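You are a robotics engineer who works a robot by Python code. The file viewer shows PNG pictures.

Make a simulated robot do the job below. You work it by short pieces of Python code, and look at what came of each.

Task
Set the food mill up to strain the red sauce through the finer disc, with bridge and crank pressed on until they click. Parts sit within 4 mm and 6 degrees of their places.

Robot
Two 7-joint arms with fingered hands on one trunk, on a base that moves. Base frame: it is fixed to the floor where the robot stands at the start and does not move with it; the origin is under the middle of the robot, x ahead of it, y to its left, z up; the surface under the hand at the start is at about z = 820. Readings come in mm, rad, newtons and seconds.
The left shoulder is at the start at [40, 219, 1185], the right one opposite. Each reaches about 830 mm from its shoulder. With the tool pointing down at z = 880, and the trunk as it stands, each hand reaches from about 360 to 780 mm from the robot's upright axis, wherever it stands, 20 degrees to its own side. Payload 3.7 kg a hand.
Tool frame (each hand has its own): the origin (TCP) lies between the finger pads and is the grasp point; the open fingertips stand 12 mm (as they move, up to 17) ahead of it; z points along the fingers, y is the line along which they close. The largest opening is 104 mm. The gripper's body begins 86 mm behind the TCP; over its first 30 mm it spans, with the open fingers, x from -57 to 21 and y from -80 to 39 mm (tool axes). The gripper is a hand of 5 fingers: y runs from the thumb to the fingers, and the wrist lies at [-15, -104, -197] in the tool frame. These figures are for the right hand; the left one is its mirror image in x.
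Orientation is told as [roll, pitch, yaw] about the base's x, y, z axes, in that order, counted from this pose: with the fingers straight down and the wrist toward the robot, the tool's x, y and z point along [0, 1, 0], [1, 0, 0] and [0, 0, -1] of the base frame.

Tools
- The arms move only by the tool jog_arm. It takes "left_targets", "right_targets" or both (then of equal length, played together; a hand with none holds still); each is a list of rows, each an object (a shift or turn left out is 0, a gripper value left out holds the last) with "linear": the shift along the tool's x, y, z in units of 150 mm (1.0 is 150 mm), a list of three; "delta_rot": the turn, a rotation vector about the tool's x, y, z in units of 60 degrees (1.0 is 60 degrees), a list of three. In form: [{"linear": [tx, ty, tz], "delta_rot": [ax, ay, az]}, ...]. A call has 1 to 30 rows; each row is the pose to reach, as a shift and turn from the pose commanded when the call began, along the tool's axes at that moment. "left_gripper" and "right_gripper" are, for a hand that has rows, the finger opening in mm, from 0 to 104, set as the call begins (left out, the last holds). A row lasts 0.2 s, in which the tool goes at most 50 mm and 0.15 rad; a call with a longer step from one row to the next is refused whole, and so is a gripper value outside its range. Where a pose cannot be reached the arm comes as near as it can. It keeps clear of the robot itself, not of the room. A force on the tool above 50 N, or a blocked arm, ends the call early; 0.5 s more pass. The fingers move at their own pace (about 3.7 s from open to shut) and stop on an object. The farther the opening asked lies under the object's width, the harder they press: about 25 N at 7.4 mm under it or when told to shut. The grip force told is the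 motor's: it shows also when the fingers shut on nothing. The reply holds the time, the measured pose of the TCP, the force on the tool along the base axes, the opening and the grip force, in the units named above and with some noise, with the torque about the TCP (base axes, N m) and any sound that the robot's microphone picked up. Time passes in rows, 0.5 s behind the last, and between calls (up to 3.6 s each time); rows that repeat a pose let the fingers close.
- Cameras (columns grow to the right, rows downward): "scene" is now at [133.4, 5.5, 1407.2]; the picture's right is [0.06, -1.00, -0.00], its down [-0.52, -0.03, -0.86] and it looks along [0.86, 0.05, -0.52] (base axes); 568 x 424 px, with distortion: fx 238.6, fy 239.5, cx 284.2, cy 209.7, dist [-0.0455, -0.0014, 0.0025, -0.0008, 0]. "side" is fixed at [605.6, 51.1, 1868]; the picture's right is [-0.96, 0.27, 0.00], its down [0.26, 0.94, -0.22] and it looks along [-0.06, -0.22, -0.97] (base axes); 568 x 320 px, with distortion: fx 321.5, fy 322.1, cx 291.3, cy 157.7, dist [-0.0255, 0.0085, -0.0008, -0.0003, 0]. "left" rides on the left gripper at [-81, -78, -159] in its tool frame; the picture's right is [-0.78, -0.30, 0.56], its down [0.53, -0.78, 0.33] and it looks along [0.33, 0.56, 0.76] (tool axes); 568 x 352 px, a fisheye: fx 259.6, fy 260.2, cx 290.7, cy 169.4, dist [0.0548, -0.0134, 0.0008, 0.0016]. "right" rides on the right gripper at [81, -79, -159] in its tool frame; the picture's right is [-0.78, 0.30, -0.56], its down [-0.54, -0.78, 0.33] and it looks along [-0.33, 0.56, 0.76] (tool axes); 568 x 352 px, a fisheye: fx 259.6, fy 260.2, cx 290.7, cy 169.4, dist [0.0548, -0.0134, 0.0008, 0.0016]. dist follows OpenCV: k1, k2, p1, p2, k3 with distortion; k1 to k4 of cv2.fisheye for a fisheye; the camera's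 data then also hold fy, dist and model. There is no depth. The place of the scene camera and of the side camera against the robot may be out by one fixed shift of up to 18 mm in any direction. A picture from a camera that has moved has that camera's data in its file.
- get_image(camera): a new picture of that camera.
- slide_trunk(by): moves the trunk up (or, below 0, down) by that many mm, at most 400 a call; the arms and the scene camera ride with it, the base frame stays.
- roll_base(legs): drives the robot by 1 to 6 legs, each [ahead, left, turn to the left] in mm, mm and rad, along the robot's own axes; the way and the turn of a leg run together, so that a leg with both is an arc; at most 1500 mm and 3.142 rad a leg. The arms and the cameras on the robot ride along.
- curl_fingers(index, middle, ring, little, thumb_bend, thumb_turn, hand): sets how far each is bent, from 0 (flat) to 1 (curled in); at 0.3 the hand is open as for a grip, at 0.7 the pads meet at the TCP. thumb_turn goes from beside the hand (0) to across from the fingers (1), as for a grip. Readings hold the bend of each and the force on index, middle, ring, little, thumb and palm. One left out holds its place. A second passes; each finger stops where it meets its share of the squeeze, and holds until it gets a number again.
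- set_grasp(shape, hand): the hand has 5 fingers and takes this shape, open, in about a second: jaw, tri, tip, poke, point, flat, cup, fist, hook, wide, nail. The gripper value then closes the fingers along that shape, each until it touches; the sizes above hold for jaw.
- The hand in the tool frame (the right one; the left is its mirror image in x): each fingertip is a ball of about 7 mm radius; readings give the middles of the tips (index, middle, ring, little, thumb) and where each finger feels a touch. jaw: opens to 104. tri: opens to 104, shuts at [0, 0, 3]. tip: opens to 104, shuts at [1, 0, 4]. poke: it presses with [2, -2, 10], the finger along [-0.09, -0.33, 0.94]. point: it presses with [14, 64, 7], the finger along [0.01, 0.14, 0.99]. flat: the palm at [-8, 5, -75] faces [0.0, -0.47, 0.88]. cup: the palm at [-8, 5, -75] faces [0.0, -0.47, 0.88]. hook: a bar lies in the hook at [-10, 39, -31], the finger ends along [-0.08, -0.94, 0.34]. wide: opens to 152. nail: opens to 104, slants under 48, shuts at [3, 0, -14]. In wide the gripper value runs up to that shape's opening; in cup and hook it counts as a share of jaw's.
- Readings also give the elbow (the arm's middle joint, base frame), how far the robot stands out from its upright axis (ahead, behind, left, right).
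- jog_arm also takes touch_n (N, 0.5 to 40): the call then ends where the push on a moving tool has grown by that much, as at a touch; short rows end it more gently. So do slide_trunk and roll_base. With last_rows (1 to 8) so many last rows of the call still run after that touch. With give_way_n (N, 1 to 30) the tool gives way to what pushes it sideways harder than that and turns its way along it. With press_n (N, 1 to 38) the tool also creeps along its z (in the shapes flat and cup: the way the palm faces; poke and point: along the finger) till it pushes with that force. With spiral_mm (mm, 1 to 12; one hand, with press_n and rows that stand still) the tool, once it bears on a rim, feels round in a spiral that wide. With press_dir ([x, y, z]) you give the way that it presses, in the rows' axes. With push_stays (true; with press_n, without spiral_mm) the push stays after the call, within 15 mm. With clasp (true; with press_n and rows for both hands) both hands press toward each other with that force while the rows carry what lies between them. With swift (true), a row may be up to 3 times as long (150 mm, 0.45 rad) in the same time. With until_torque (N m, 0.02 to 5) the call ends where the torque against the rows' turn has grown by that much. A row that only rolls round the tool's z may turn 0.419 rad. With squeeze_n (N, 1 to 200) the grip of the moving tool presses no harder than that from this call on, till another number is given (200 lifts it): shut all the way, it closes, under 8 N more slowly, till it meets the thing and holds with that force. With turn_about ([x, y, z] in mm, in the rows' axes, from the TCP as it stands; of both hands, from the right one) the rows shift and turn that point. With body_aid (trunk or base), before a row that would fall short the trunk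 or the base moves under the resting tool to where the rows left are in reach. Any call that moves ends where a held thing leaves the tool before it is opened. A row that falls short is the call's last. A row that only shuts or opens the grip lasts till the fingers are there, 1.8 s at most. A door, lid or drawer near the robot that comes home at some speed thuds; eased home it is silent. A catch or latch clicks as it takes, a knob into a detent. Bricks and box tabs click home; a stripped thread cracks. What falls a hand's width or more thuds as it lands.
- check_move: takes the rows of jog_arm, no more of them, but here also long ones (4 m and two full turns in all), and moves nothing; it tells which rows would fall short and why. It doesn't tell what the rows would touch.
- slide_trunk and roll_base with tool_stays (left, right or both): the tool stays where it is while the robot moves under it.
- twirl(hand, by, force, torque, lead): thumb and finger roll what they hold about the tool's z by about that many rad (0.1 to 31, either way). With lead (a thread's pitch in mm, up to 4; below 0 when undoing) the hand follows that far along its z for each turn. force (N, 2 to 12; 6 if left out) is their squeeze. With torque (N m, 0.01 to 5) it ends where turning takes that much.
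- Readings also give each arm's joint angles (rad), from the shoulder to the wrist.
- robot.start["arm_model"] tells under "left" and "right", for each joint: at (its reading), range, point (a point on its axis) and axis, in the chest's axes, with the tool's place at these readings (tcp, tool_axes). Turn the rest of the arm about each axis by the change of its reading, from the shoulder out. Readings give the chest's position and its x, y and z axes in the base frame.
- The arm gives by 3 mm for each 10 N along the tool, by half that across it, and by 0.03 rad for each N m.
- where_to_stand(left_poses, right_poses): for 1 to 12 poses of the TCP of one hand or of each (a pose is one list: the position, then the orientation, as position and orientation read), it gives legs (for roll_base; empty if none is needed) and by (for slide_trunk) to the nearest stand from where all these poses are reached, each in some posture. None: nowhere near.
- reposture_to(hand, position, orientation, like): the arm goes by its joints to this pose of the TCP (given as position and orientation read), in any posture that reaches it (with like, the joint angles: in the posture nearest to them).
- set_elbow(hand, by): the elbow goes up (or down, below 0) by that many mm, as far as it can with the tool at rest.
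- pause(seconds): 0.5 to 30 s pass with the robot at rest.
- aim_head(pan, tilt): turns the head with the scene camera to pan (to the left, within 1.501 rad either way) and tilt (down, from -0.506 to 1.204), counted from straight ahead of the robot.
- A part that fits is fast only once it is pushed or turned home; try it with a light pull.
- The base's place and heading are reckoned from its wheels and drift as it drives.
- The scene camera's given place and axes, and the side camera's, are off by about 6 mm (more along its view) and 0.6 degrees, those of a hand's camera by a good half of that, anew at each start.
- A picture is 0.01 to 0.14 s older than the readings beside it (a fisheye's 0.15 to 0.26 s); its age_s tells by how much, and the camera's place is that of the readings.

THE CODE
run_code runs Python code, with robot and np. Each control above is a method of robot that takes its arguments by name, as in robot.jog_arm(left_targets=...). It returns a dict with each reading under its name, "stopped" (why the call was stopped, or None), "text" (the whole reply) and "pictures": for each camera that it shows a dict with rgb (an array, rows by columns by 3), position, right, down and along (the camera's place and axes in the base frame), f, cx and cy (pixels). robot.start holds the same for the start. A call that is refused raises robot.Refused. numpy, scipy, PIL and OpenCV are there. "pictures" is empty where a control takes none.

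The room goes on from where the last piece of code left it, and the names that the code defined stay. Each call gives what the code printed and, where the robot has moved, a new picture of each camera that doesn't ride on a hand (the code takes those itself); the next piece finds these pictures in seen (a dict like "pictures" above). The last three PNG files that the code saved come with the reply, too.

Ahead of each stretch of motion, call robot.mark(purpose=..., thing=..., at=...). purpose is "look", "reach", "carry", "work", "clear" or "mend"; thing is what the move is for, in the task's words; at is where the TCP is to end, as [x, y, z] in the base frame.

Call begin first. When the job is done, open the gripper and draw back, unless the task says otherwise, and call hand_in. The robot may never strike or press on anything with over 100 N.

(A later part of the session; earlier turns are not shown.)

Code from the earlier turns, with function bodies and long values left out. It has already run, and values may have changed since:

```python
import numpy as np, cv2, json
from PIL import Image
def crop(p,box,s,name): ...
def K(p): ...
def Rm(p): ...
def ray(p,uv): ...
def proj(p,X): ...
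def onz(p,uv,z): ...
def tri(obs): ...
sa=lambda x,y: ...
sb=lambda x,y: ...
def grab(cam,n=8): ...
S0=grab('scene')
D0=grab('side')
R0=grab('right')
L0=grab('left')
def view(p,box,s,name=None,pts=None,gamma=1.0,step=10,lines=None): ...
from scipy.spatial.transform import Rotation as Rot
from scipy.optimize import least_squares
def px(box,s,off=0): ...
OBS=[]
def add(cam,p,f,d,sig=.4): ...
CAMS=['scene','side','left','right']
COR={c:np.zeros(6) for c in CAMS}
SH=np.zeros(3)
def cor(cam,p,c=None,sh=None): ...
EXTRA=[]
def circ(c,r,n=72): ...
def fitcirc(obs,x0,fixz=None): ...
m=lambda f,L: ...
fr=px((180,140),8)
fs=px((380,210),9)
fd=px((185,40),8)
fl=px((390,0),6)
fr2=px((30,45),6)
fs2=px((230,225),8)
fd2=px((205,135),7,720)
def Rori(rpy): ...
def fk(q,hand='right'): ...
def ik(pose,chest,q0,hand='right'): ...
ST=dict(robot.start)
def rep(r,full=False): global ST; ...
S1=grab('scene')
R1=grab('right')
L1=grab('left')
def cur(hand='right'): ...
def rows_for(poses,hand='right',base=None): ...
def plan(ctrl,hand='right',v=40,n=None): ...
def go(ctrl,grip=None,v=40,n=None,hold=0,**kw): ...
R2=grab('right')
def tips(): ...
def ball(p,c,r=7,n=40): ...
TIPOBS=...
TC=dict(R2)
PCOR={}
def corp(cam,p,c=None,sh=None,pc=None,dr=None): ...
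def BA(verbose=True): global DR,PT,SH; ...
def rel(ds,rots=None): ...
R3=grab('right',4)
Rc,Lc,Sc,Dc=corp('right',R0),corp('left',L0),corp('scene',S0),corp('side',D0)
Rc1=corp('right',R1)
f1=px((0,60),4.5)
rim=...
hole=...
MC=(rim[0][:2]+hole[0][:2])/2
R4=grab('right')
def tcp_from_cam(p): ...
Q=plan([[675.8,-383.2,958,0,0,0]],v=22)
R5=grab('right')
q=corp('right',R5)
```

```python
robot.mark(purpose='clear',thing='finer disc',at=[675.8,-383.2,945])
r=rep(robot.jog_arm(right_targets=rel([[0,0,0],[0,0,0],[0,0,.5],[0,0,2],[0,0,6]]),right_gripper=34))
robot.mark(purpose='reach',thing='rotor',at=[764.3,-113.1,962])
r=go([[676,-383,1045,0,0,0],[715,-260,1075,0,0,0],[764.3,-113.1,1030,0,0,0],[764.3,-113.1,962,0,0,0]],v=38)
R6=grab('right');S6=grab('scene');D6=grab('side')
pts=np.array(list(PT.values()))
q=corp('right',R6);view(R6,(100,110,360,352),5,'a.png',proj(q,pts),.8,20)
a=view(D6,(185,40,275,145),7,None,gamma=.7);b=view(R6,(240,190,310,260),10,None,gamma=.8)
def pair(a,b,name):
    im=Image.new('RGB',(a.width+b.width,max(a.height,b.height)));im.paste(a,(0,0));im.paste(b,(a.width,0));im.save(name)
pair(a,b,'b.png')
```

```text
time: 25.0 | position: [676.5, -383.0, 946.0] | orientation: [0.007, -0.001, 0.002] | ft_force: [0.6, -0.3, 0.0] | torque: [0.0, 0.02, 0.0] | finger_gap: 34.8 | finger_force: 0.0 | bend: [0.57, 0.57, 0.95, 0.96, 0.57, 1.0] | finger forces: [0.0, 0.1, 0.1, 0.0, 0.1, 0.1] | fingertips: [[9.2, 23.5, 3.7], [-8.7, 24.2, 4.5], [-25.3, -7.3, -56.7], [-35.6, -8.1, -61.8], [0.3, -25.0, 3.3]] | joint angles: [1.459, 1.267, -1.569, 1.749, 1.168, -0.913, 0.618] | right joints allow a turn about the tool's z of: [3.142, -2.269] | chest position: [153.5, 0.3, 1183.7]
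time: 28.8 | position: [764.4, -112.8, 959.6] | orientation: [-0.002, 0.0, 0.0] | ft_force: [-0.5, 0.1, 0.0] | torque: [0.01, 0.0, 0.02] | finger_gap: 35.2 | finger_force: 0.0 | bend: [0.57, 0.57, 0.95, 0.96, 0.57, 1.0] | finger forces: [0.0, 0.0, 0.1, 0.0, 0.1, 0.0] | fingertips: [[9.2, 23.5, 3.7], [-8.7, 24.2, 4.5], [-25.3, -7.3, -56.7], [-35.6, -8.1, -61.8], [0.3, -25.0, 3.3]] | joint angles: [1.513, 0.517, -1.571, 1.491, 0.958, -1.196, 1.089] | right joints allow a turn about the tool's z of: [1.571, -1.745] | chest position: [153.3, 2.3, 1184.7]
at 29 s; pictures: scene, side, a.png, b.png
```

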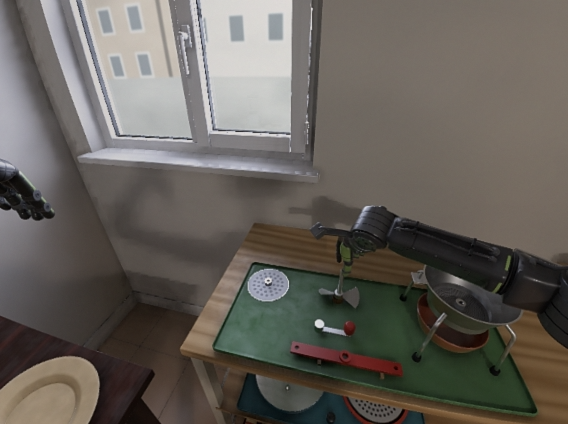

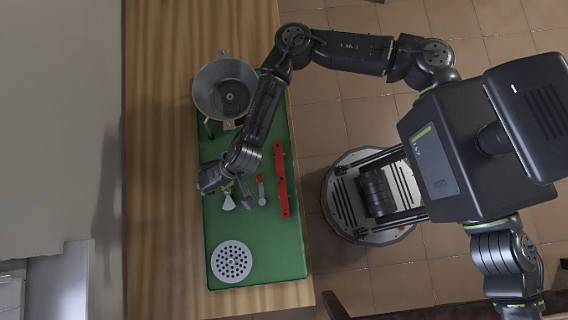

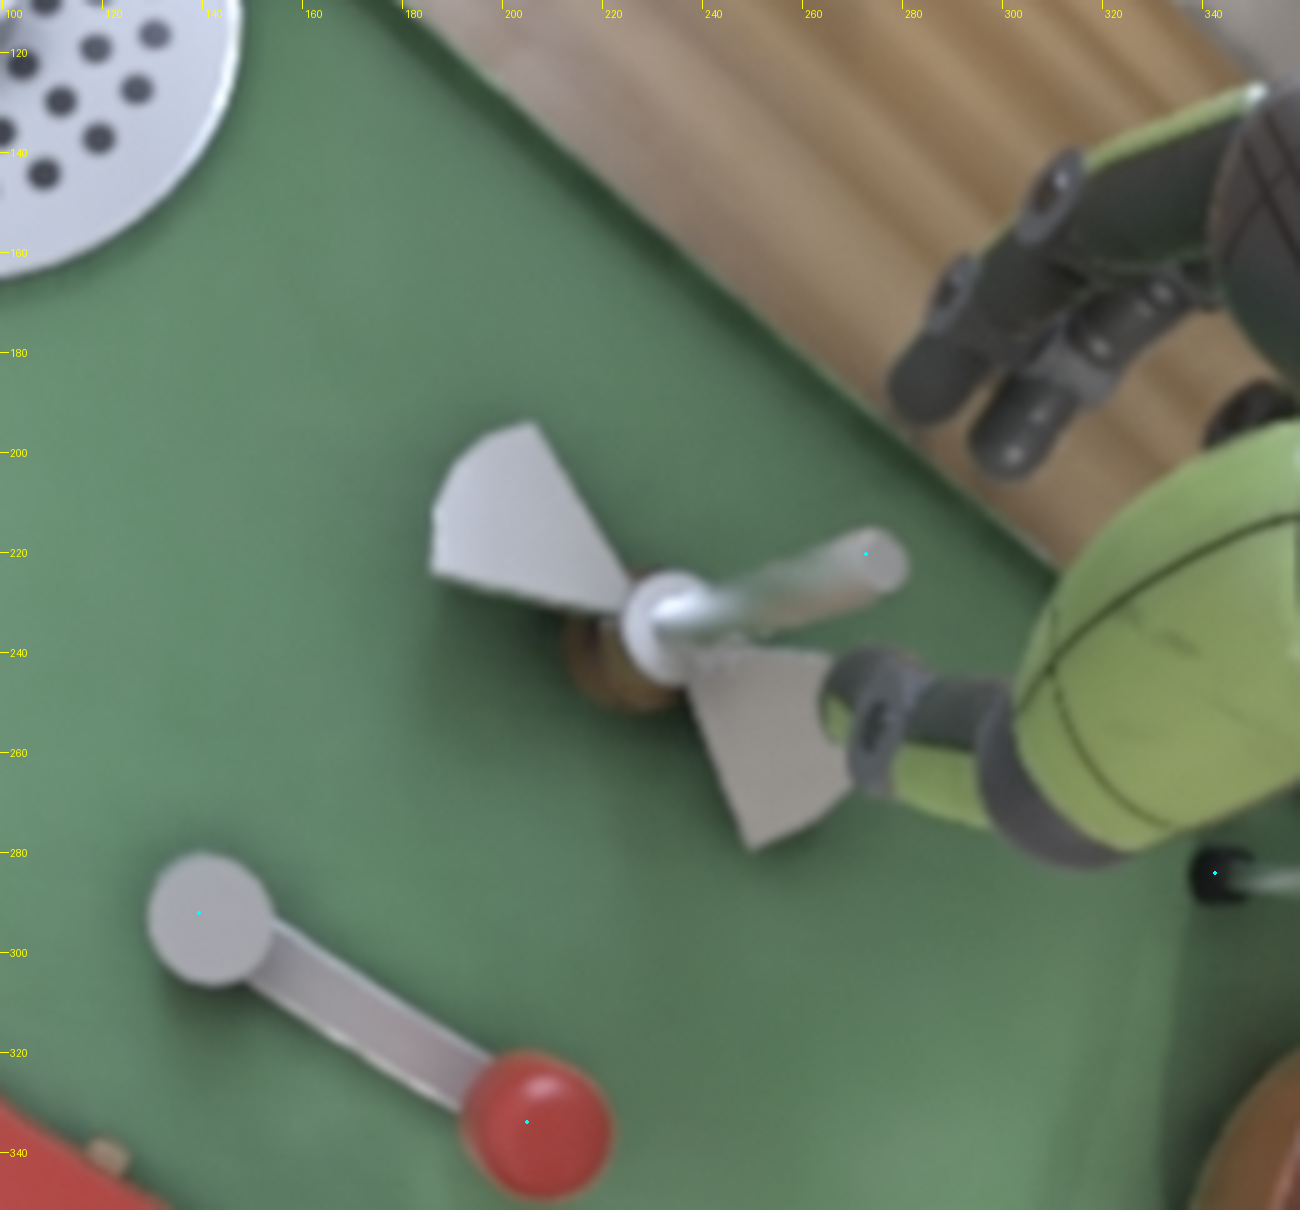

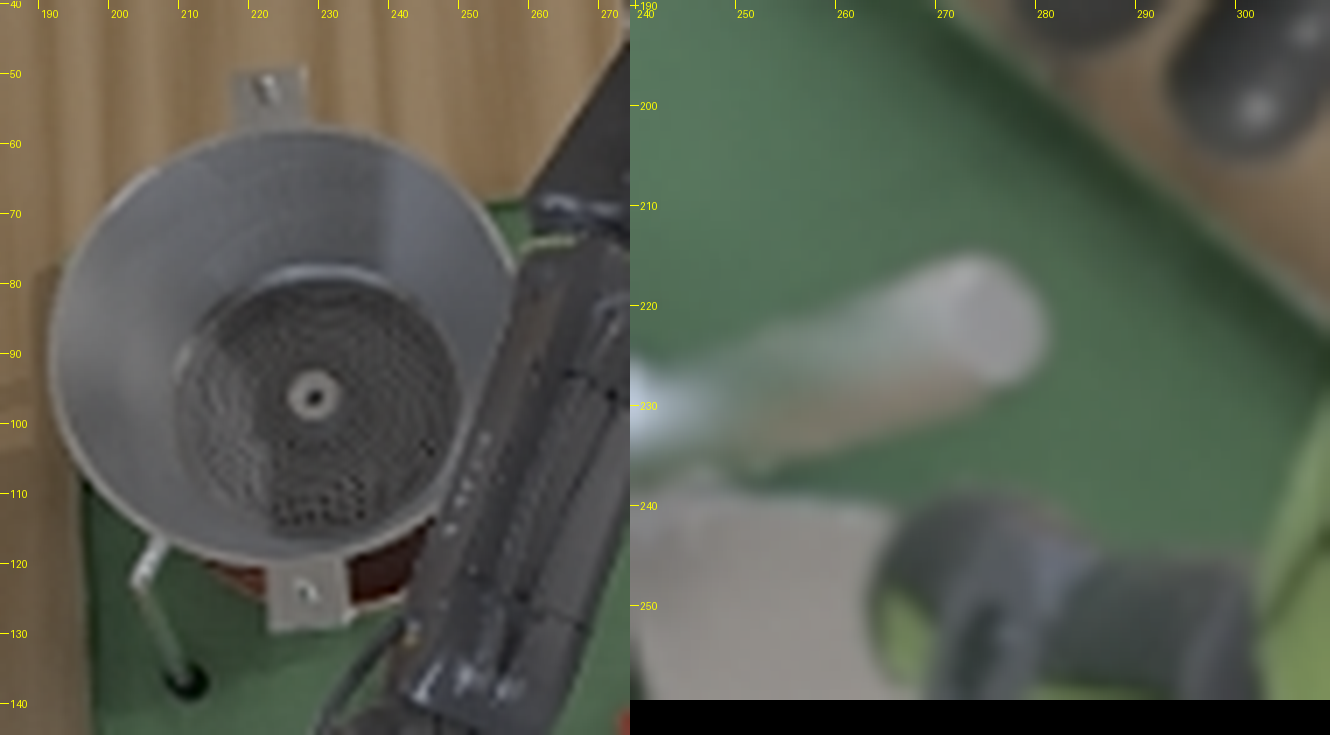

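```python
import inspect
add('right',R6,px((100,110),5),dict(rtop=(879,560),chub=(211,919),rhub=(676,627)),.4)
add('right',R0,fr2,dict(rhub=(856,485)));add('left',L0,fl,dict(rhub=(207,521)));add('scene',S0,fs2,dict(rhub=(830,253)));add('left',L1,px((330,0),4.5),dict(rhub=(596,587)))
add('right',R4,px((100,70),4),dict(tLf=(251,152),tLn=(138,250),pL=(257,209),tRn=(1026,946),pR=(1054,864)),.5)
add('scene',S0,fs,dict(pL=(169,214),pR=(948,315)),.7);add('left',L0,fl,dict(pL=(608,129)),.7);add('side',D0,fd,dict(pL=(345,670),pR=(301,95)),.7);add('right',R1,f1,dict(pL=(907,779)),.6)
add('scene',S1,px((200,230),4),dict(pL=(881,166),pR=(1303,235)),.7)
add('side',D6,px((185,40),7),dict(dhub=(314,396)),.3);add('right',R5,px((100,40),4),dict(dhub=(757,714),tLn=(210,71)),.6)
EXTRA.append(lambda X:np.array([X['fine'][2]-841.5,X['dhub'][2]-X['fine'][2]-99.7,X['pL'][2]-X['pR'][2]])/.7)
def BA(verbose=True):
    global SH,PT,DR
    names=sorted({o[2] for o in OBS}); names=[n for n in names if sum(o[2]==n for o in OBS)>1]
    pics={}
    for o in OBS:
        if o[2] in names: pics.setdefault(id(o[1]),[]).append(o)
    X0=[tri([(o[1],o[3]) for o in OBS if o[2]==n])[0] for n in names]; N=30+6*len(pics)
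    def un(x): return {c:x[6*i:6*i+6] for i,c in enumerate(CAMS)},x[24:27],x[27:30],dict(zip(pics,x[30:N].reshape(-1,6))),dict(zip(names,x[N:].reshape(-1,3)))
    def f(x):
        C,sh,dr,pc,X=un(x); r=[]
        for k,os in pics.items():
            cam,p=os[0][:2]; q=corp(cam,p,C[cam],sh,pc[k],dr)
            r.append(((proj(q,np.array([X[o[2]] for o in os]))-[o[3] for o in os])/np.array([[o[4]] for o in os])).ravel())
            r.append(pc[k]/np.array([.6,.6,.6,.0015,.0015,.0015])/(2 if any(p is a for a in (S1,R1,L1)) else .05 if cam=='side' else 1))
        for c in CAMS:
            k=1 if c in('scene','side') else .55
            r+=[C[c][:3]/(k*np.array([3,3,5])),C[c][3:]/(k*.007)]
        r+=[sh/8,dr/[2,2,.003]]
        r.append((proj(cor('right',TC,C['right'],sh),np.array([t[0] for t in TIPOBS]))-[t[1] for t in TIPOBS]).ravel()/1.2)
        for e in EXTRA: r.append(np.ravel(e(X)))
        return np.concatenate(r)
    s=least_squares(f,np.r_[np.zeros(N),np.ravel(X0)],x_scale='jac',max_nfev=6)
    C,SH,DR,pc,PT=un(s.x); COR.update(C);PCOR.update(pc)
    sd=np.sqrt(np.diag(np.linalg.inv(s.jac.T@s.jac)))
    if verbose:
        print('cost',s.cost,len(s.fun)-len(s.x),'SH',SH,'DR',DR)
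        for c in CAMS: print(c,COR[c][:3],np.degrees(COR[c][3:]))
        for i,n in enumerate(names): print(n,PT[n].round(1),sd[N+3*i:N+3+3*i].round(1),max(np.abs(proj(corp(o[0],o[1]),PT[n])-o[3]).max() for o in OBS if o[2]==n).round(1))
BA()
TCc=cor('right',TC);f=px((100,110),5)
print('in tool: top',onz(TCc,f(879,560),960-PT['rtop'][2]),'hub',onz(TCc,f(676,627),960-PT['rhub'][2]),'disc hub as held',onz(TCc,px((100,70),4)(757,590),-2),tcp_from_cam(R6))
```

```text
cost 36.205558347537504 194 SH [0.649 5.638 0.942] DR [ 0.152 -0.415  0.   ]
scene [-0.553 -1.102  3.626] [-0.187  0.551  0.534]
side [ 1.536 -0.246  0.565] [ 0.255 -0.254 -0.126]
left [-0.493 -1.234 -0.85 ] [-0.069 -0.116  0.233]
right [-0.585 -0.507 -1.836] [ 0.067 -0.184 -0.115]
bC [ 588.  -108.1  849.1] [1.  0.8 1.5] 0.2
bL [605.9   3.1 840.5] [1.  0.8 1. ] 0.2
bR [ 570.6 -219.8  840.6] [1.  0.8 1.1] 0.3
chub [666.8 -53.3 847.1] [1.  0.8 1.1] 0.3
coarse [806.7  97.  841.4] [1.1 0.9 0.7] 0.4
dhub [ 674.2 -382.6  940.9] [1.  1.  0.9] 0.2
fFL [ 776.6 -309.6  829.6] [1.3 1.1 1.6] 0.2
fNL [ 601.6 -282.1  829.6] [1.  0.9 1.6] 0.3
fNR [ 574.9 -456.6  829.6] [1.3 1.4 1.6] 0.2
fine [659.7 119.6 841.4] [0.9 0.8 0.7] 0.2
knob [ 655.3 -127.7  853.9] [1.1 0.8 1.6] 0.4
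pL [ 691.9 -271.1 1013.6] [1.1 0.8 1.4] 1.9
pR [ 657.1 -492.2 1013.5] [1.2 1.6 1.5] 0.4
rhub [ 763.2 -113.6  856.2] [1.2 0.9 1.8] 0.4
rtop [ 763.4 -113.6  942.6] [1.  0.8 1.2] 0.4
tLf [ 710.4 -260.4  999. ] [1.  0.8 1.1] 0.5
tLn [ 678.3 -255.5  999. ] [1.  0.7 1.1] 0.7
tRn [ 639.  -503.7  999.7] [1.2 1.9 2. ] 0.2
in tool: top [ 0.352 -0.939 17.358] hub [  0.221  -0.84  103.809] disc hub as held [ 0.214 -0.894 -2.   ] (array([ 763.956, -114.819,  960.791]), array([-0.001,  0.002,  0.   ]))
at 29 s; pictures: none, as the robot has not moved
```

```python
robot.mark(purpose='reach',thing='rotor',at=[764,-113.6,916])
r=rep(robot.jog_arm(right_targets=rel([[0,0,-d] for d in [5,16,29,39,44.5]]),right_gripper=24))
r=rep(robot.jog_arm(right_targets=rel([[0,0,0]]*3),right_gripper=0,squeeze_n=12))
R7=grab('right');view(R7,(170,130,370,330),6,'a.png',proj(TCc,np.array(ST['right_fingertips'])),.7,20,[proj(TCc,np.array([[0,-.9,-27],[0,-.9,60.]]))]);print(tcp_from_cam(R7))
```

```text
time: 30.1 | position: [763.8, -113.3, 915.3] | orientation: [-0.002, 0.0, 0.0] | ft_force: [-0.9, -0.5, -0.6] | torque: [0.01, 0.0, -0.01] | finger_gap: 25.5 | finger_force: 0.1 | bend: [0.61, 0.61, 0.95, 0.96, 0.6, 1.0] | finger forces: [0.1, 0.0, 0.0, 0.0, 0.0, 0.1] | fingertips: [[9.6, 18.7, 4.4], [-8.2, 18.5, 3.2], [-24.2, -6.9, -54.0], [-37.3, -7.4, -61.1], [-0.3, -20.3, 3.1]] | joint angles: [1.452, 0.508, -1.62, 1.468, 0.894, -1.122, 1.134] | right joints allow a turn about the tool's z of: [1.571, -1.745] | chest position: [153.3, 2.3, 1184.2]
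time: 32.2 | position: [763.8, -113.3, 915.6] | orientation: [-0.002, -0.002, 0.0] | ft_force: [0.0, -0.3, -0.2] | mean force: [0.05, 0.06, 0.29] | torque: [-0.01, 0.01, -0.04] | finger_gap: 1.7 | finger_force: 8.2 | bend: [0.69, 0.71, 1.0, 1.0, 0.67, 1.0] | finger forces: [5.2, 5.0, 0.0, 0.0, 7.4, 0.0] | fingertips: [[9.2, 7.6, 4.2], [-9.4, 5.2, 4.1], [-25.5, -6.7, -62.5], [-36.6, -6.8, -68.8], [1.8, -11.0, 3.2]] | touch: [[5.6, 3.1, 3.5], [-5.4, 2.2, 4.6], -, -, [0.4, -6.2, 2.5]] | joint angles: [1.452, 0.508, -1.62, 1.47, 0.894, -1.124, 1.134] | right joints allow a turn about the tool's z of: [1.571, -1.745] | chest position: [153.4, 2.3, 1184.2]
(array([ 765.035, -113.821,  916.034]), array([-0.003,  0.001, -0.   ]))
at 32 s; pictures: scene, side, a.png
```

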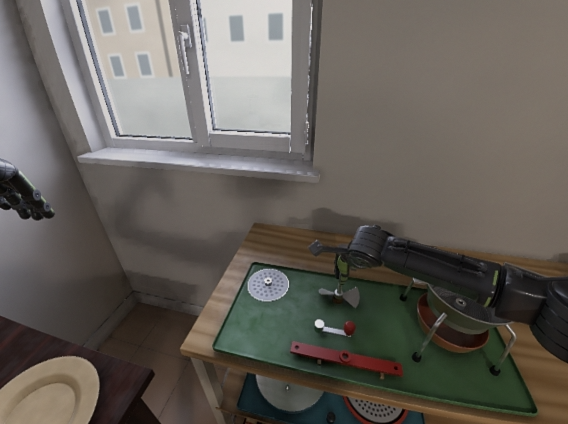

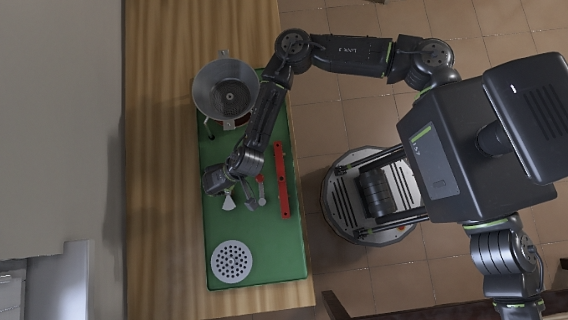

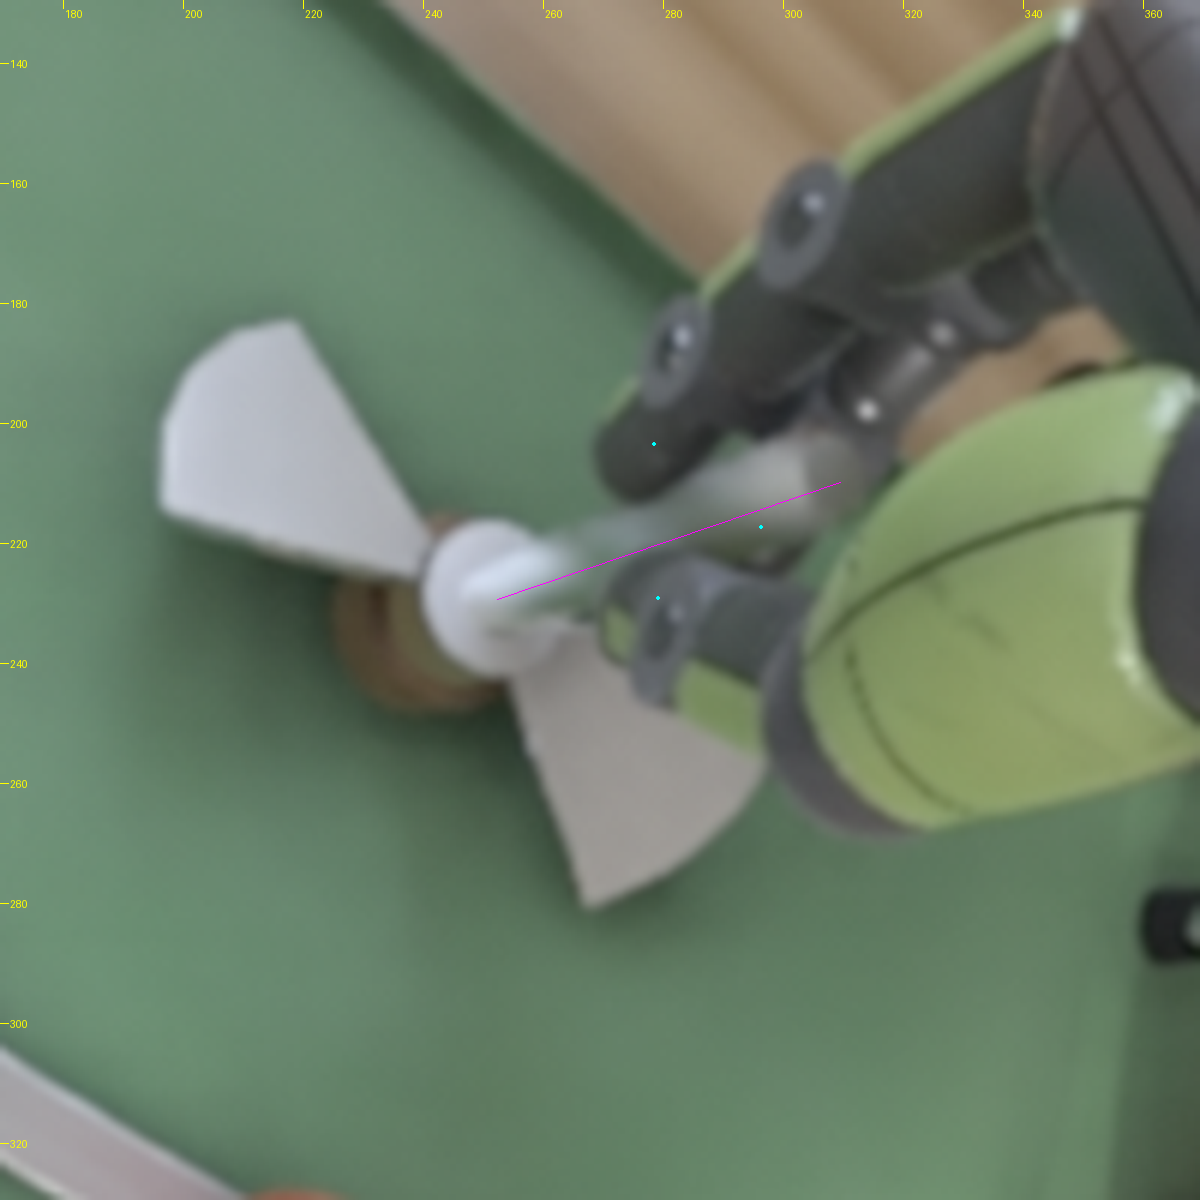

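```python
robot.mark(purpose='carry',thing='rotor',at=[675.3,-383,1058])
r=rep(robot.jog_arm(right_targets=rel([[0,0,d] for d in [2,6,12,20,30,40]])))
R8=grab('right');S8=grab('scene')
pair(view(R8,(170,150,340,310),5,None,proj(TCc,np.array(ST['right_fingertips'])),.7,20,[proj(TCc,np.array([[0,-.9,-27],[0,-.9,60.]]))]),view(S8,(310,240,370,315),10,None,None,.7),'a.png')
```

```text
time: 33.9 | position: [764.3, -113.7, 955.5] | orientation: [-0.002, 0.0, 0.0] | ft_force: [1.1, -0.3, -2.0] | torque: [-0.01, 0.03, 0.0] | finger_gap: 0.8 | finger_force: 12.0 | bend: [0.67, 0.72, 1.0, 1.0, 0.68, 1.0] | finger forces: [10.0, 5.8, 0.0, 0.1, 9.0, 0.0] | fingertips: [[10.0, 8.1, 4.6], [-9.2, 1.8, 3.2], [-24.7, -4.2, -66.5], [-37.2, -6.0, -69.8], [-1.3, -8.0, 2.0]] | touch: [[6.2, 6.1, 4.4], [-4.5, 3.6, 2.0], -, -, [0.1, -2.7, 1.9]] | joint angles: [1.511, 0.518, -1.576, 1.492, 0.955, -1.19, 1.094] | right joints allow a turn about the tool's z of: [1.571, -1.745] | chest position: [153.4, 2.3, 1184.2]
at 34 s; pictures: scene, side, a.png
```

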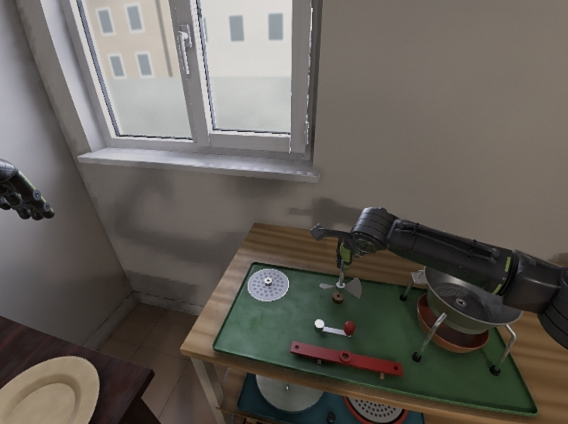

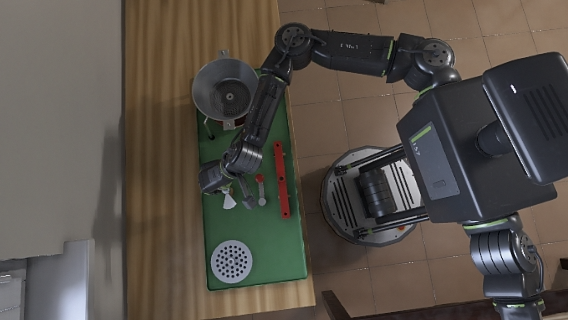

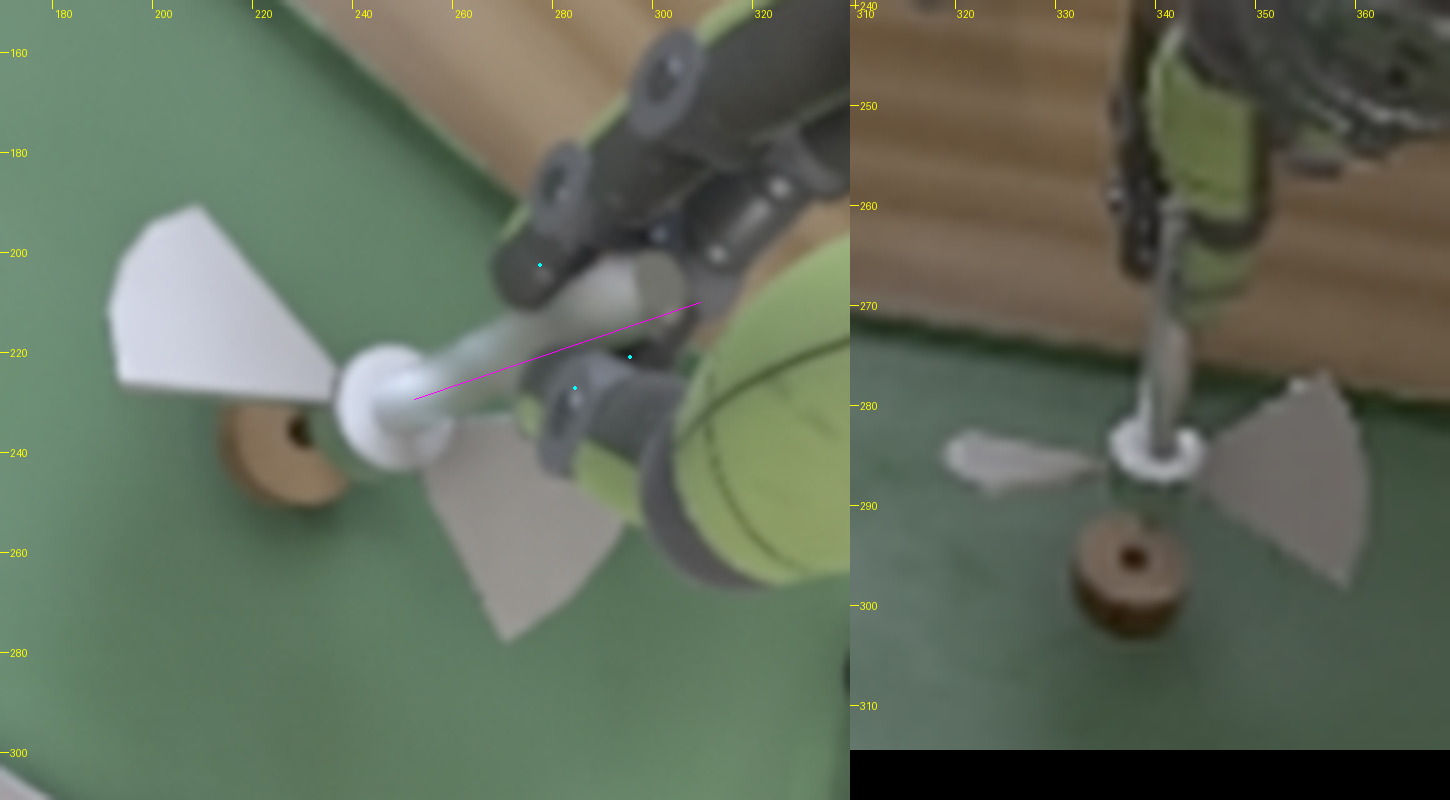

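```python
r=rep(robot.pause(seconds=0.6))
R9=grab('right')
pair(view(R8,(220,180,320,260),7,None,None,.7,20),view(R9,(220,180,320,260),7,None,proj(TCc,np.array(ST['right_fingertips'])),.7,20),'a.png')
```

```text
time: 34.5 | position: [764.5, -113.5, 955.7] | orientation: [-0.002, 0.0, 0.0] | ft_force: [0.0, 1.4, -0.9] | mean force: [0.01, -0.08, -1.26] | torque: [0.0, 0.01, -0.02] | finger_gap: 0.7 | finger_force: 12.0 | bend: [0.68, 0.72, 1.0, 1.0, 0.68, 1.0] | finger forces: [12.6, 7.5, 0.1, 0.0, 9.7, 0.0] | fingertips: [[10.0, 8.1, 4.6], [-8.6, 0.8, 3.4], [-24.7, -4.2, -66.5], [-37.2, -6.0, -69.8], [-0.3, -8.2, 1.8]] | touch: [[6.3, 6.4, 3.4], [-5.1, 2.1, 2.6], -, -, [-0.3, -2.9, 1.5]] | joint angles: [1.511, 0.518, -1.576, 1.492, 0.955, -1.19, 1.093] | chest position: [153.5, 2.3, 1184.2]
at 35 s; pictures: scene, side, a.png
```

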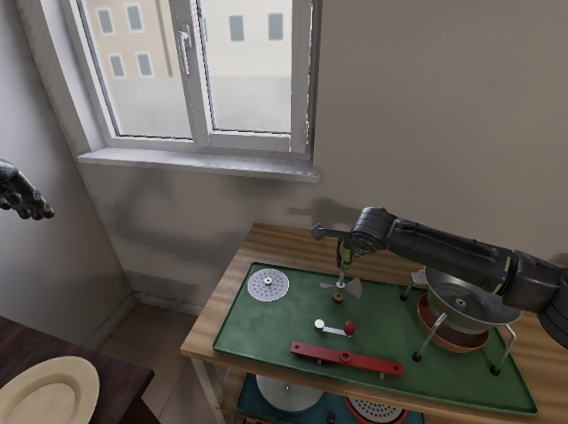

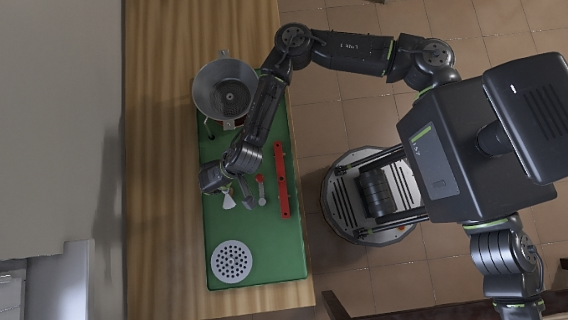

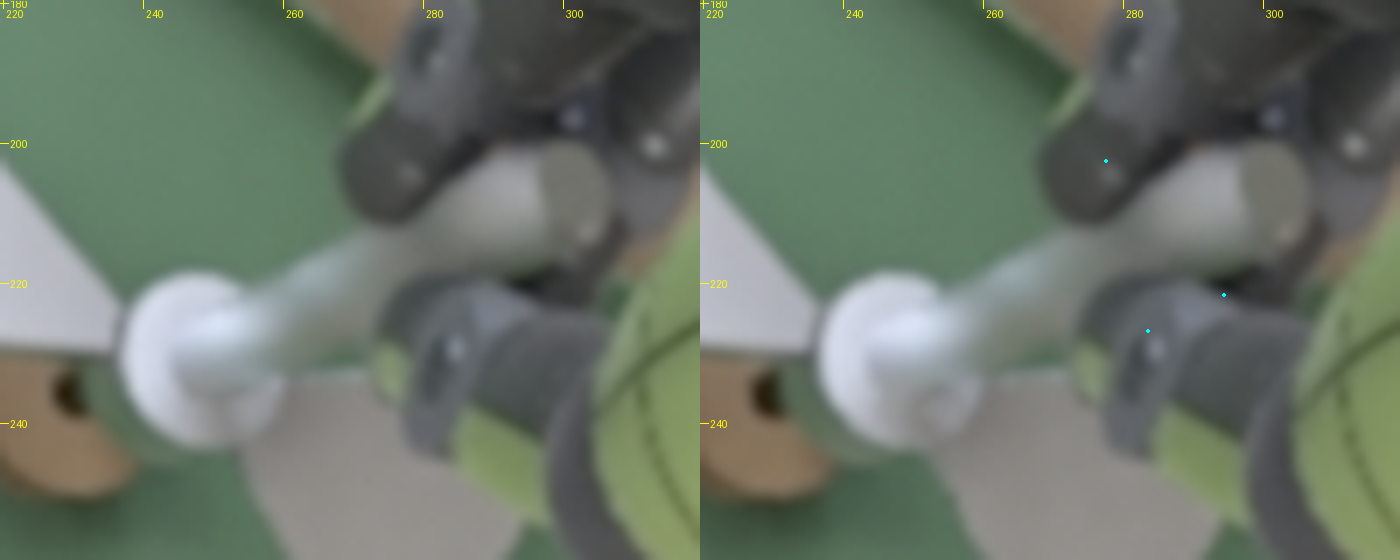

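```python
robot.mark(purpose='carry',thing='rotor',at=[675,-384,1062])
r=go([[760,-125,1120,0,0,0],[715,-260,1150,0,0,0],[675,-384,1140,0,0,0],[675,-384,1062,0,0,0]],v=38,grip=0,squeeze_n=8)
R10=grab('right');S10=grab('scene');D10=grab('side');print(tcp_from_cam(R10))
view(R10,(180,170,330,290),9,'a.png',proj(TCc,np.array(ST['right_fingertips'])),.7,10)
pair(view(S10,(420,220,530,340),7,None,None,.7),view(D10,(185,40,275,145),7,None,None,.7),'b.png')
```

```text
time: 38.8 | position: [673.9, -383.3, 1061.6] | orientation: [-0.002, 0.0, 0.0] | ft_force: [0.3, -0.2, -1.6] | torque: [-0.01, -0.02, 0.0] | finger_gap: 2.5 | finger_force: 7.4 | bend: [0.66, 0.72, 1.0, 1.0, 0.67, 1.0] | finger forces: [9.1, 6.1, 0.0, 0.1, 4.6, 0.0] | fingertips: [[9.0, 10.3, 4.1], [-7.8, 1.7, 2.8], [-24.7, -4.2, -66.5], [-37.2, -6.0, -69.8], [1.1, -8.3, 2.3]] | touch: [[6.0, 7.4, 5.7], [-5.7, 2.3, 3.7], -, -, [1.5, -2.9, 2.7]] | joint angles: [1.665, 1.257, -1.445, 1.74, 1.328, -1.206, 0.513] | right joints allow a turn about the tool's z of: [2.618, -1.92] | chest position: [153.0, -0.9, 1185.0]
(array([ 675.25 , -383.108, 1061.78 ]), array([-0.001,  0.   ,  0.001]))
at 39 s; pictures: scene, side, a.png, b.png
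```

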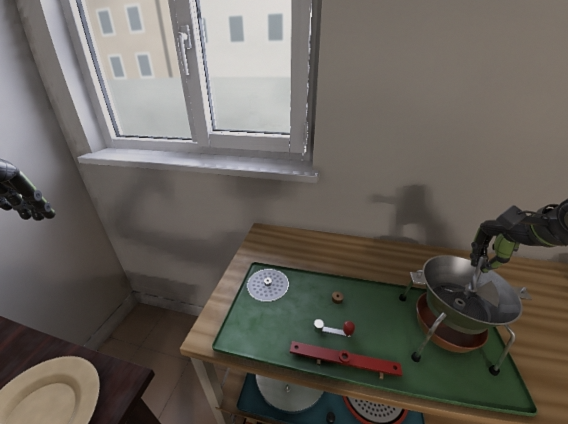

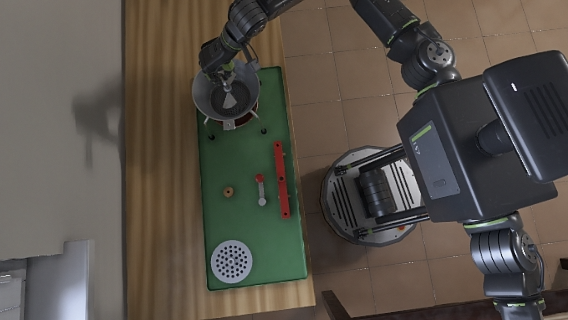

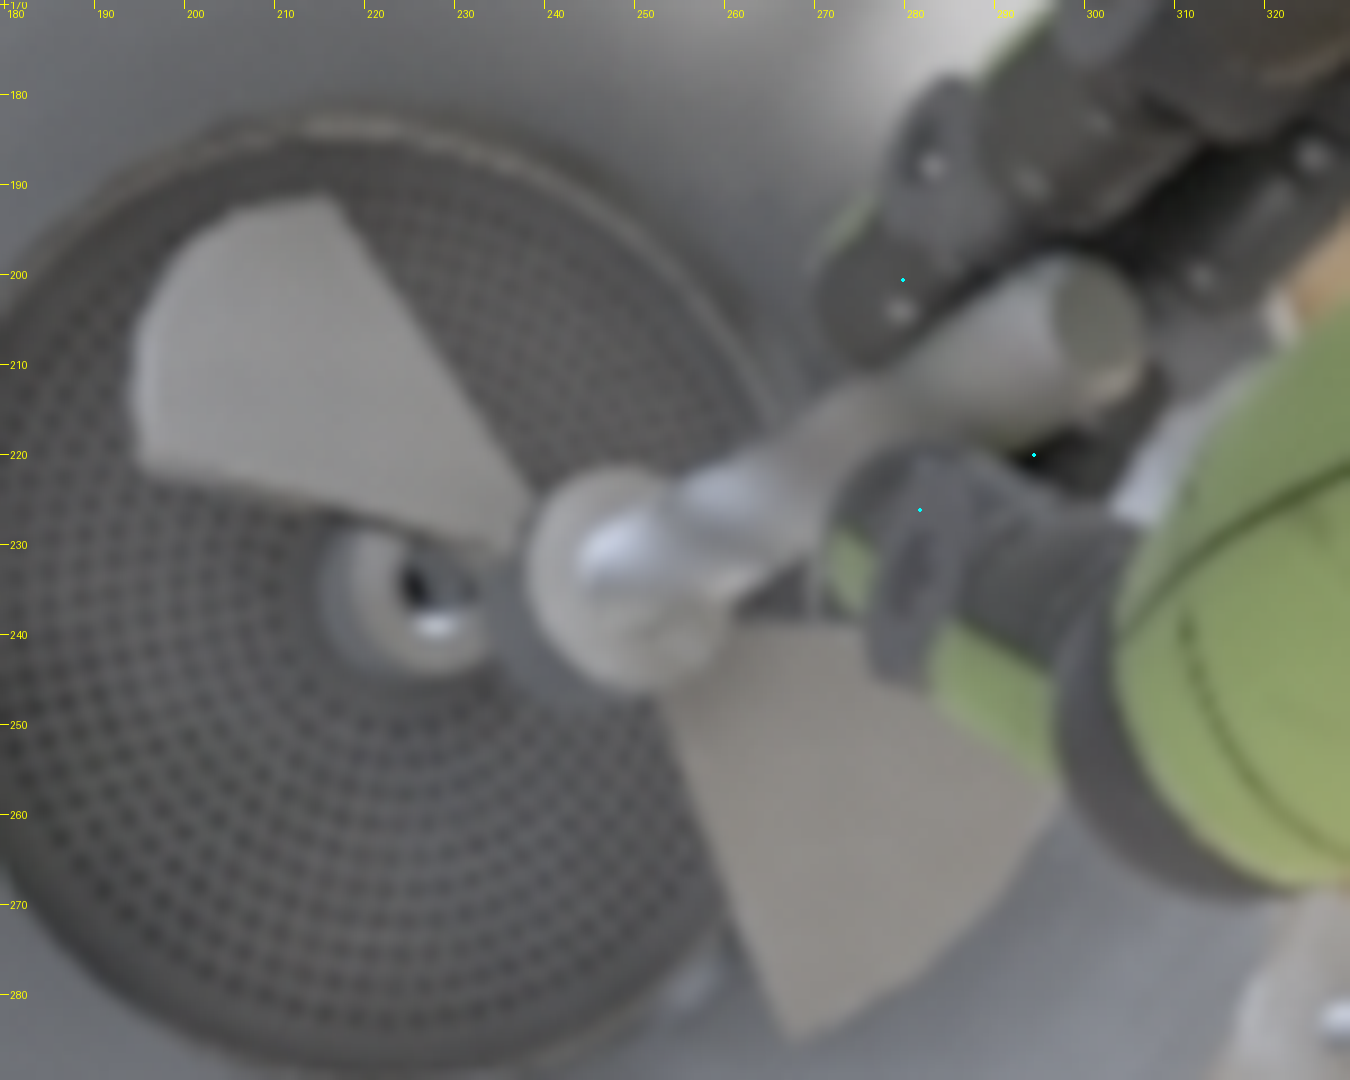

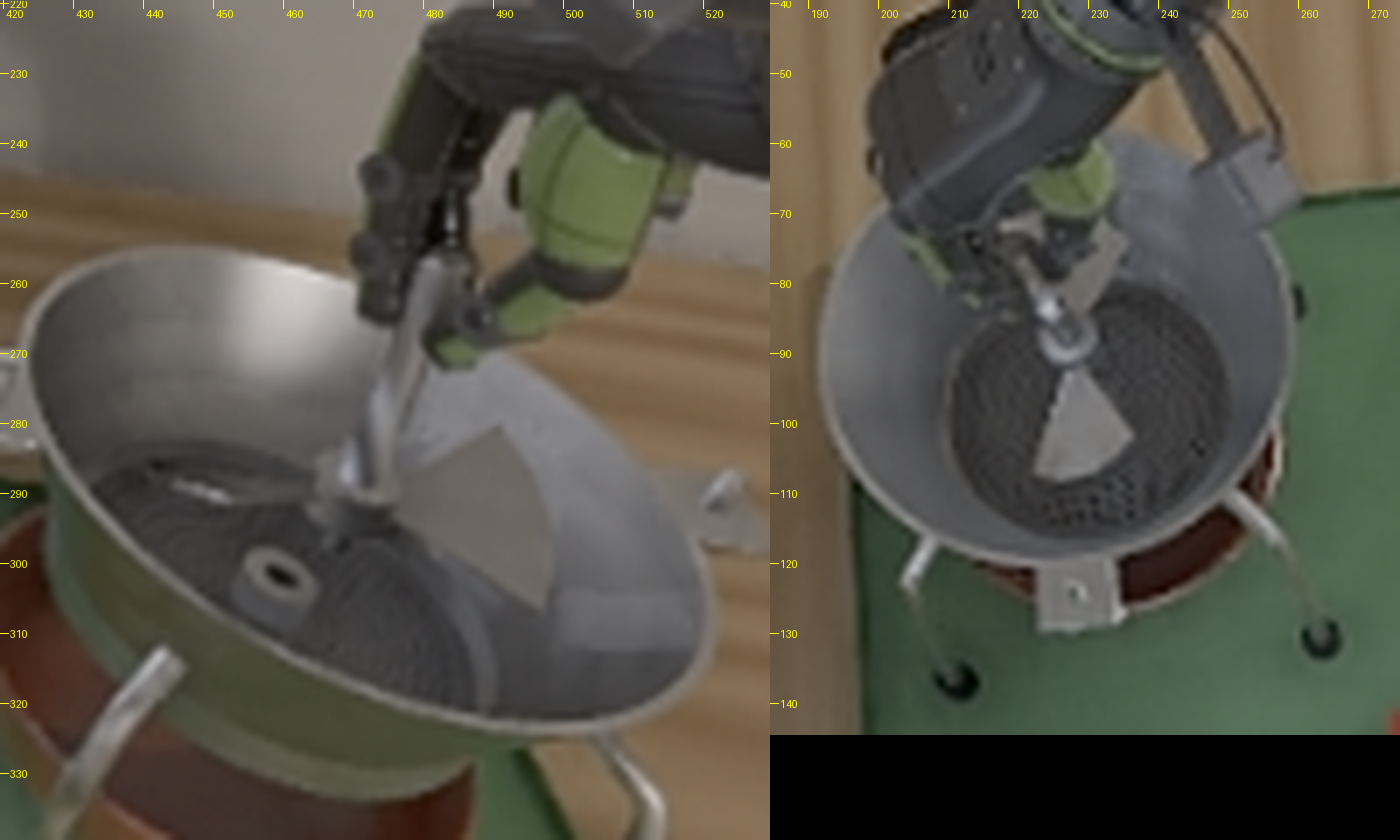

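```python
add('right',R6,px((100,110),5),dict(A1=(534,421),A2=(430,573),B2=(751,852)),.5)
add('right',R7,px((170,130),6),dict(A1=(296,319),A2=(160,510),B2=(587,911),rhub=(494,598)),.6)
add('right',R1,f1,dict(A1=(577,431),A2=(500,483),B1=(727,544),B2=(654,640)),.5)
add('left',L1,px((330,0),4.5),dict(A1=(488,605),A2=(529,665),B1=(658,495),B2=(707,606)),.5)
add('right',R0,fr2,dict(B1=(992,519),B2=(897,636)),.5);add('left',L0,fl,dict(B1=(279,412),B2=(348,548)),.5);add('scene',S0,fs2,dict(B1=(948,215),B2=(942,360)),.5);add('side',D0,fd2,dict(B1=(808,289),B2=(934,287),A1=(838,516),A2=(937,497)),.5)
fa=px((180,170),9);fb=px((420,220),7);fc=px((185,40),7,770)
add('right',R10,fa,dict(dhub=(430,591)),.4);add('scene',S10,fb,dict(dhub=(281,573),pR=(732,475)),.3)
BA()
TCc=cor('right',TC)
axis=(PT['rtop']+PT['rhub'])/2; org=np.r_[axis[:2],PT['rhub'][2]]
MOD={n:PT[n]-org for n in('A1','A2','B1','B2')};MOD['hub']=np.zeros(3);MOD['top']=np.array([0,0,PT['rtop'][2]-org[2]]);MOD['pin']=np.array([0,0,-27.])
print(MOD)
qa,qb,qc=corp('right',R10),corp('scene',S10),corp('side',D10)
ob=[(qa,n,fa(*u),.6) for n,u in dict(top=(1098,315),hub=(627,578),A1=(330,196),A2=(140,468),B2=(789,1042)).items()]+[(qb,n,fb(*u),.6) for n,u in dict(B1=(497,427),B2=(542,611),hub=(360,478)).items()]+[(qc,n,fc(*u),.6) for n,u in dict(A1=(1032,474),A2=(1134,436),hub=(1067,337)).items()]
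def W(x,n): return x[:3]+Rot.from_rotvec(x[3:]).apply(MOD[n])
s=least_squares(lambda x:np.concatenate([(proj(q,W(x,n))-u)/sg for q,n,u,sg in ob]),[675,-383,1000,0,0,0])
print(s.x,s.fun.round(1));xr=s.x
for n in('top','hub','pin'):print(n,W(xr,n))
print('axis',Rot.from_rotvec(xr[3:]).apply([0,0,1]),'pin px',proj(qb,W(xr,'pin')),fb(330,540),'dhub',onz(qa,fa(430,591),PT['dhub'][2]),onz(qb,fb(281,573),PT['dhub'][2]))
```

```text
cost 46.99568140380792 238 SH [1.172 6.007 0.453] DR [ 0.383 -0.258  0.001]
scene [-0.683 -1.174  3.723] [-0.171  0.49   0.512]
side [ 1.5   -0.3    0.911] [ 0.24  -0.257 -0.123]
left [-0.374 -1.452 -0.315] [-0.073 -0.13   0.224]
right [-0.557 -0.387 -1.299] [ 0.047 -0.177 -0.111]
A1 [797.9 -69.1 832. ] [1.5 0.9 3.1] 0.3
A2 [746.9 -60.2 862.8] [1.2 0.8 2.9] 0.9
B1 [ 780.7 -167.1  865. ] [1.4 0.9 2. ] 0.6
B2 [ 729.9 -160.   831. ] [1.  0.9 1.6] 0.4
bC [ 588.5 -108.   848.9] [1.  0.8 1.5] 0.2
bL [606.3   3.2 840.4] [0.9 0.8 1. ] 0.2
bR [ 571.  -219.7  840.4] [0.9 0.8 1. ] 0.3
chub [667.3 -53.2 846.9] [0.9 0.7 1.1] 0.3
coarse [806.8  97.  841.6] [1.1 0.9 0.7] 0.4
dhub [ 674.5 -381.8  941.3] [0.9 0.8 0.9] 0.5
fFL [ 777.  -309.5  829.2] [1.2 1.  1.5] 0.2
fNL [ 602.1 -282.   829.2] [1.  0.9 1.5] 0.3
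fNR [ 575.3 -456.4  829.2] [1.2 1.3 1.5] 0.2
fine [660.  119.6 841.5] [0.9 0.8 0.7] 0.2
knob [ 655.7 -127.6  853.7] [1.  0.8 1.6] 0.4
pL [ 692.4 -271.  1013. ] [1.1 0.8 1.3] 2.0
pR [ 657.6 -492.  1012.9] [1.1 1.5 1.4] 0.6
rhub [ 763.7 -113.5  855.8] [1.1 0.9 1.7] 0.4
rtop [ 763.8 -113.6  942.4] [1.  0.8 1.2] 0.3
tLf [ 710.8 -260.3  998.6] [1.  0.7 1. ] 0.5
tLn [ 678.7 -255.4  998.6] [0.9 0.7 1. ] 0.7
tRn [ 639.4 -503.7  999. ] [1.2 1.9 1.9] 0.2
{'A1': array([ 34.217,  44.423, -23.826]), 'A2': array([-16.82 ,  53.334,   6.983]), 'B1': array([ 16.968, -53.571,   9.192]), 'B2': array([-33.83 , -46.451, -24.784]), 'hub': array([0., 0., 0.]), 'top': array([ 0.  ,  0.  , 86.61]), 'pin': array([  0.,   0., -27.])}
[ 672.469 -387.007  991.217   -0.042    0.096    0.003] [-0.2  0.8  0.4 -0.1 -1.2  1.4  0.4 -1.4  0.1  0.4 -0.6 -2.   0.2  0.6 -0.4 -0.2 -0.4  0.1 -0.7 -0.2 -0.3 -0.3]
top [ 680.742 -383.327 1077.353]
hub [ 672.469 -387.007  991.217]
pin [ 669.89  -388.154  964.365]
axis [0.096 0.042 0.995] pin px [467.047 296.628] [466.643 296.643] dhub [ 674.654 -381.437  941.302] [ 674.923 -382.455  941.302]
at 39 s; pictures: none, as the robot has not moved
```

```python
def tcp_est(p):
    a,o=tcp_from_cam(p); return (a+ST['right_position'])/2,(o+ST['right_orientation'])/2
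def fitrot(ob,p,o,cc,x0):
    C=p+Rori(o)@cc
    def f(x):
        ax=Rot.from_rotvec(x[3:]).apply([0,0,1]); d=C-x[:3]; d=d-ax*(d@ax)
        return np.concatenate([(proj(q,W(x,n))-u)/sg for q,n,u,sg in ob]+[d/.7])
    s=least_squares(f,x0); print(s.fun.round(1))
    for n in('top','hub','pin'):print(n,W(s.x,n))
    print('axis',Rot.from_rotvec(s.x[3:]).apply([0,0,1])); return s.x
p,o=tcp_est(R10)
xr=fitrot(ob+[(qb,'pin',fb(330,540),.8)],p,o,np.array([.5,3.5,3.5]),xr)
ax=Rot.from_rotvec(xr[3:]).apply([0,0,1]); rv=np.cross(ax,[0,0,1.]); pin=W(xr,'pin')
goal=np.array([674.7,-381.9,941.3+6])
pn=goal+Rot.from_rotvec(rv).apply(p-pin); print(pn-p,rv)
robot.mark(purpose='carry',thing='rotor',at=[float(v) for v in pn])
w=[.15,.45,.8,1]
r=rep(robot.jog_arm(right_targets=rel([(pn-p)*k for k in w],[rv*k for k in w])))
R11=grab('right');S11=grab('scene');D11=grab('side');print(tcp_est(R11))
xp=np.r_[goal+[0,0,27],(Rot.from_rotvec(rv)*Rot.from_rotvec(xr[3:])).as_rotvec()]
PP=np.array([W(xp,n) for n in MOD]+[PT['dhub']])
view(R11,(180,170,330,290),9,'a.png',proj(corp('right',R11),PP),.7,10)
pair(view(S11,(435,250,505,325),11,None,proj(corp('scene',S11),PP),.7),view(D11,(200,60,260,125),11,None,proj(corp('side',D11),PP),.7),'b.png')
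```

```text
[-0.6  0.8  0.3 -0.1 -1.3  1.  -0.3 -1.5  0.2  0.6 -0.4 -2.4  0.4  0.3 -0.4 -0.4 -0.4  0.1 -0.5 -0.2 -0.2 -0.3  0.6 -0.2 -0.3  1.2 -0. ]
top [ 680.149 -382.662 1078.154]
hub [ 672.194 -386.628  992.001]
pin [ 669.714 -387.864  965.143]
axis [0.092 0.046 0.995]
[ -3.896   1.536 -17.692] [ 0.046 -0.092  0.   ]
time: 40.1 | position: [670.6, -382.2, 1046.4] | orientation: [0.045, -0.094, -0.001] | ft_force: [0.9, 0.6, -2.0] | torque: [0.02, 0.0, 0.0] | finger_gap: 2.0 | finger_force: 8.3 | bend: [0.66, 0.72, 1.0, 1.0, 0.67, 1.0] | finger forces: [9.1, 6.7, 0.0, 0.0, 4.5, 0.0] | fingertips: [[9.1, 8.9, 4.6], [-7.8, 1.7, 2.8], [-24.7, -4.2, -66.5], [-37.2, -6.0, -69.8], [-0.2, -8.8, 2.3]] | touch: [[4.9, 6.1, 4.5], [-4.8, 2.1, 3.8], -, -, [-0.2, -3.3, 2.0]] | joint angles: [1.599, 1.34, -1.452, 1.829, 1.278, -1.042, 0.571] | right joints allow a turn about the tool's z of: [2.967, -2.269] | chest position: [153.0, -1.0, 1185.0]
(array([ 670.671, -382.437, 1045.835]), array([ 0.045, -0.093, -0.001]))
at 40 s; pictures: scene, side, a.png, b.png
```

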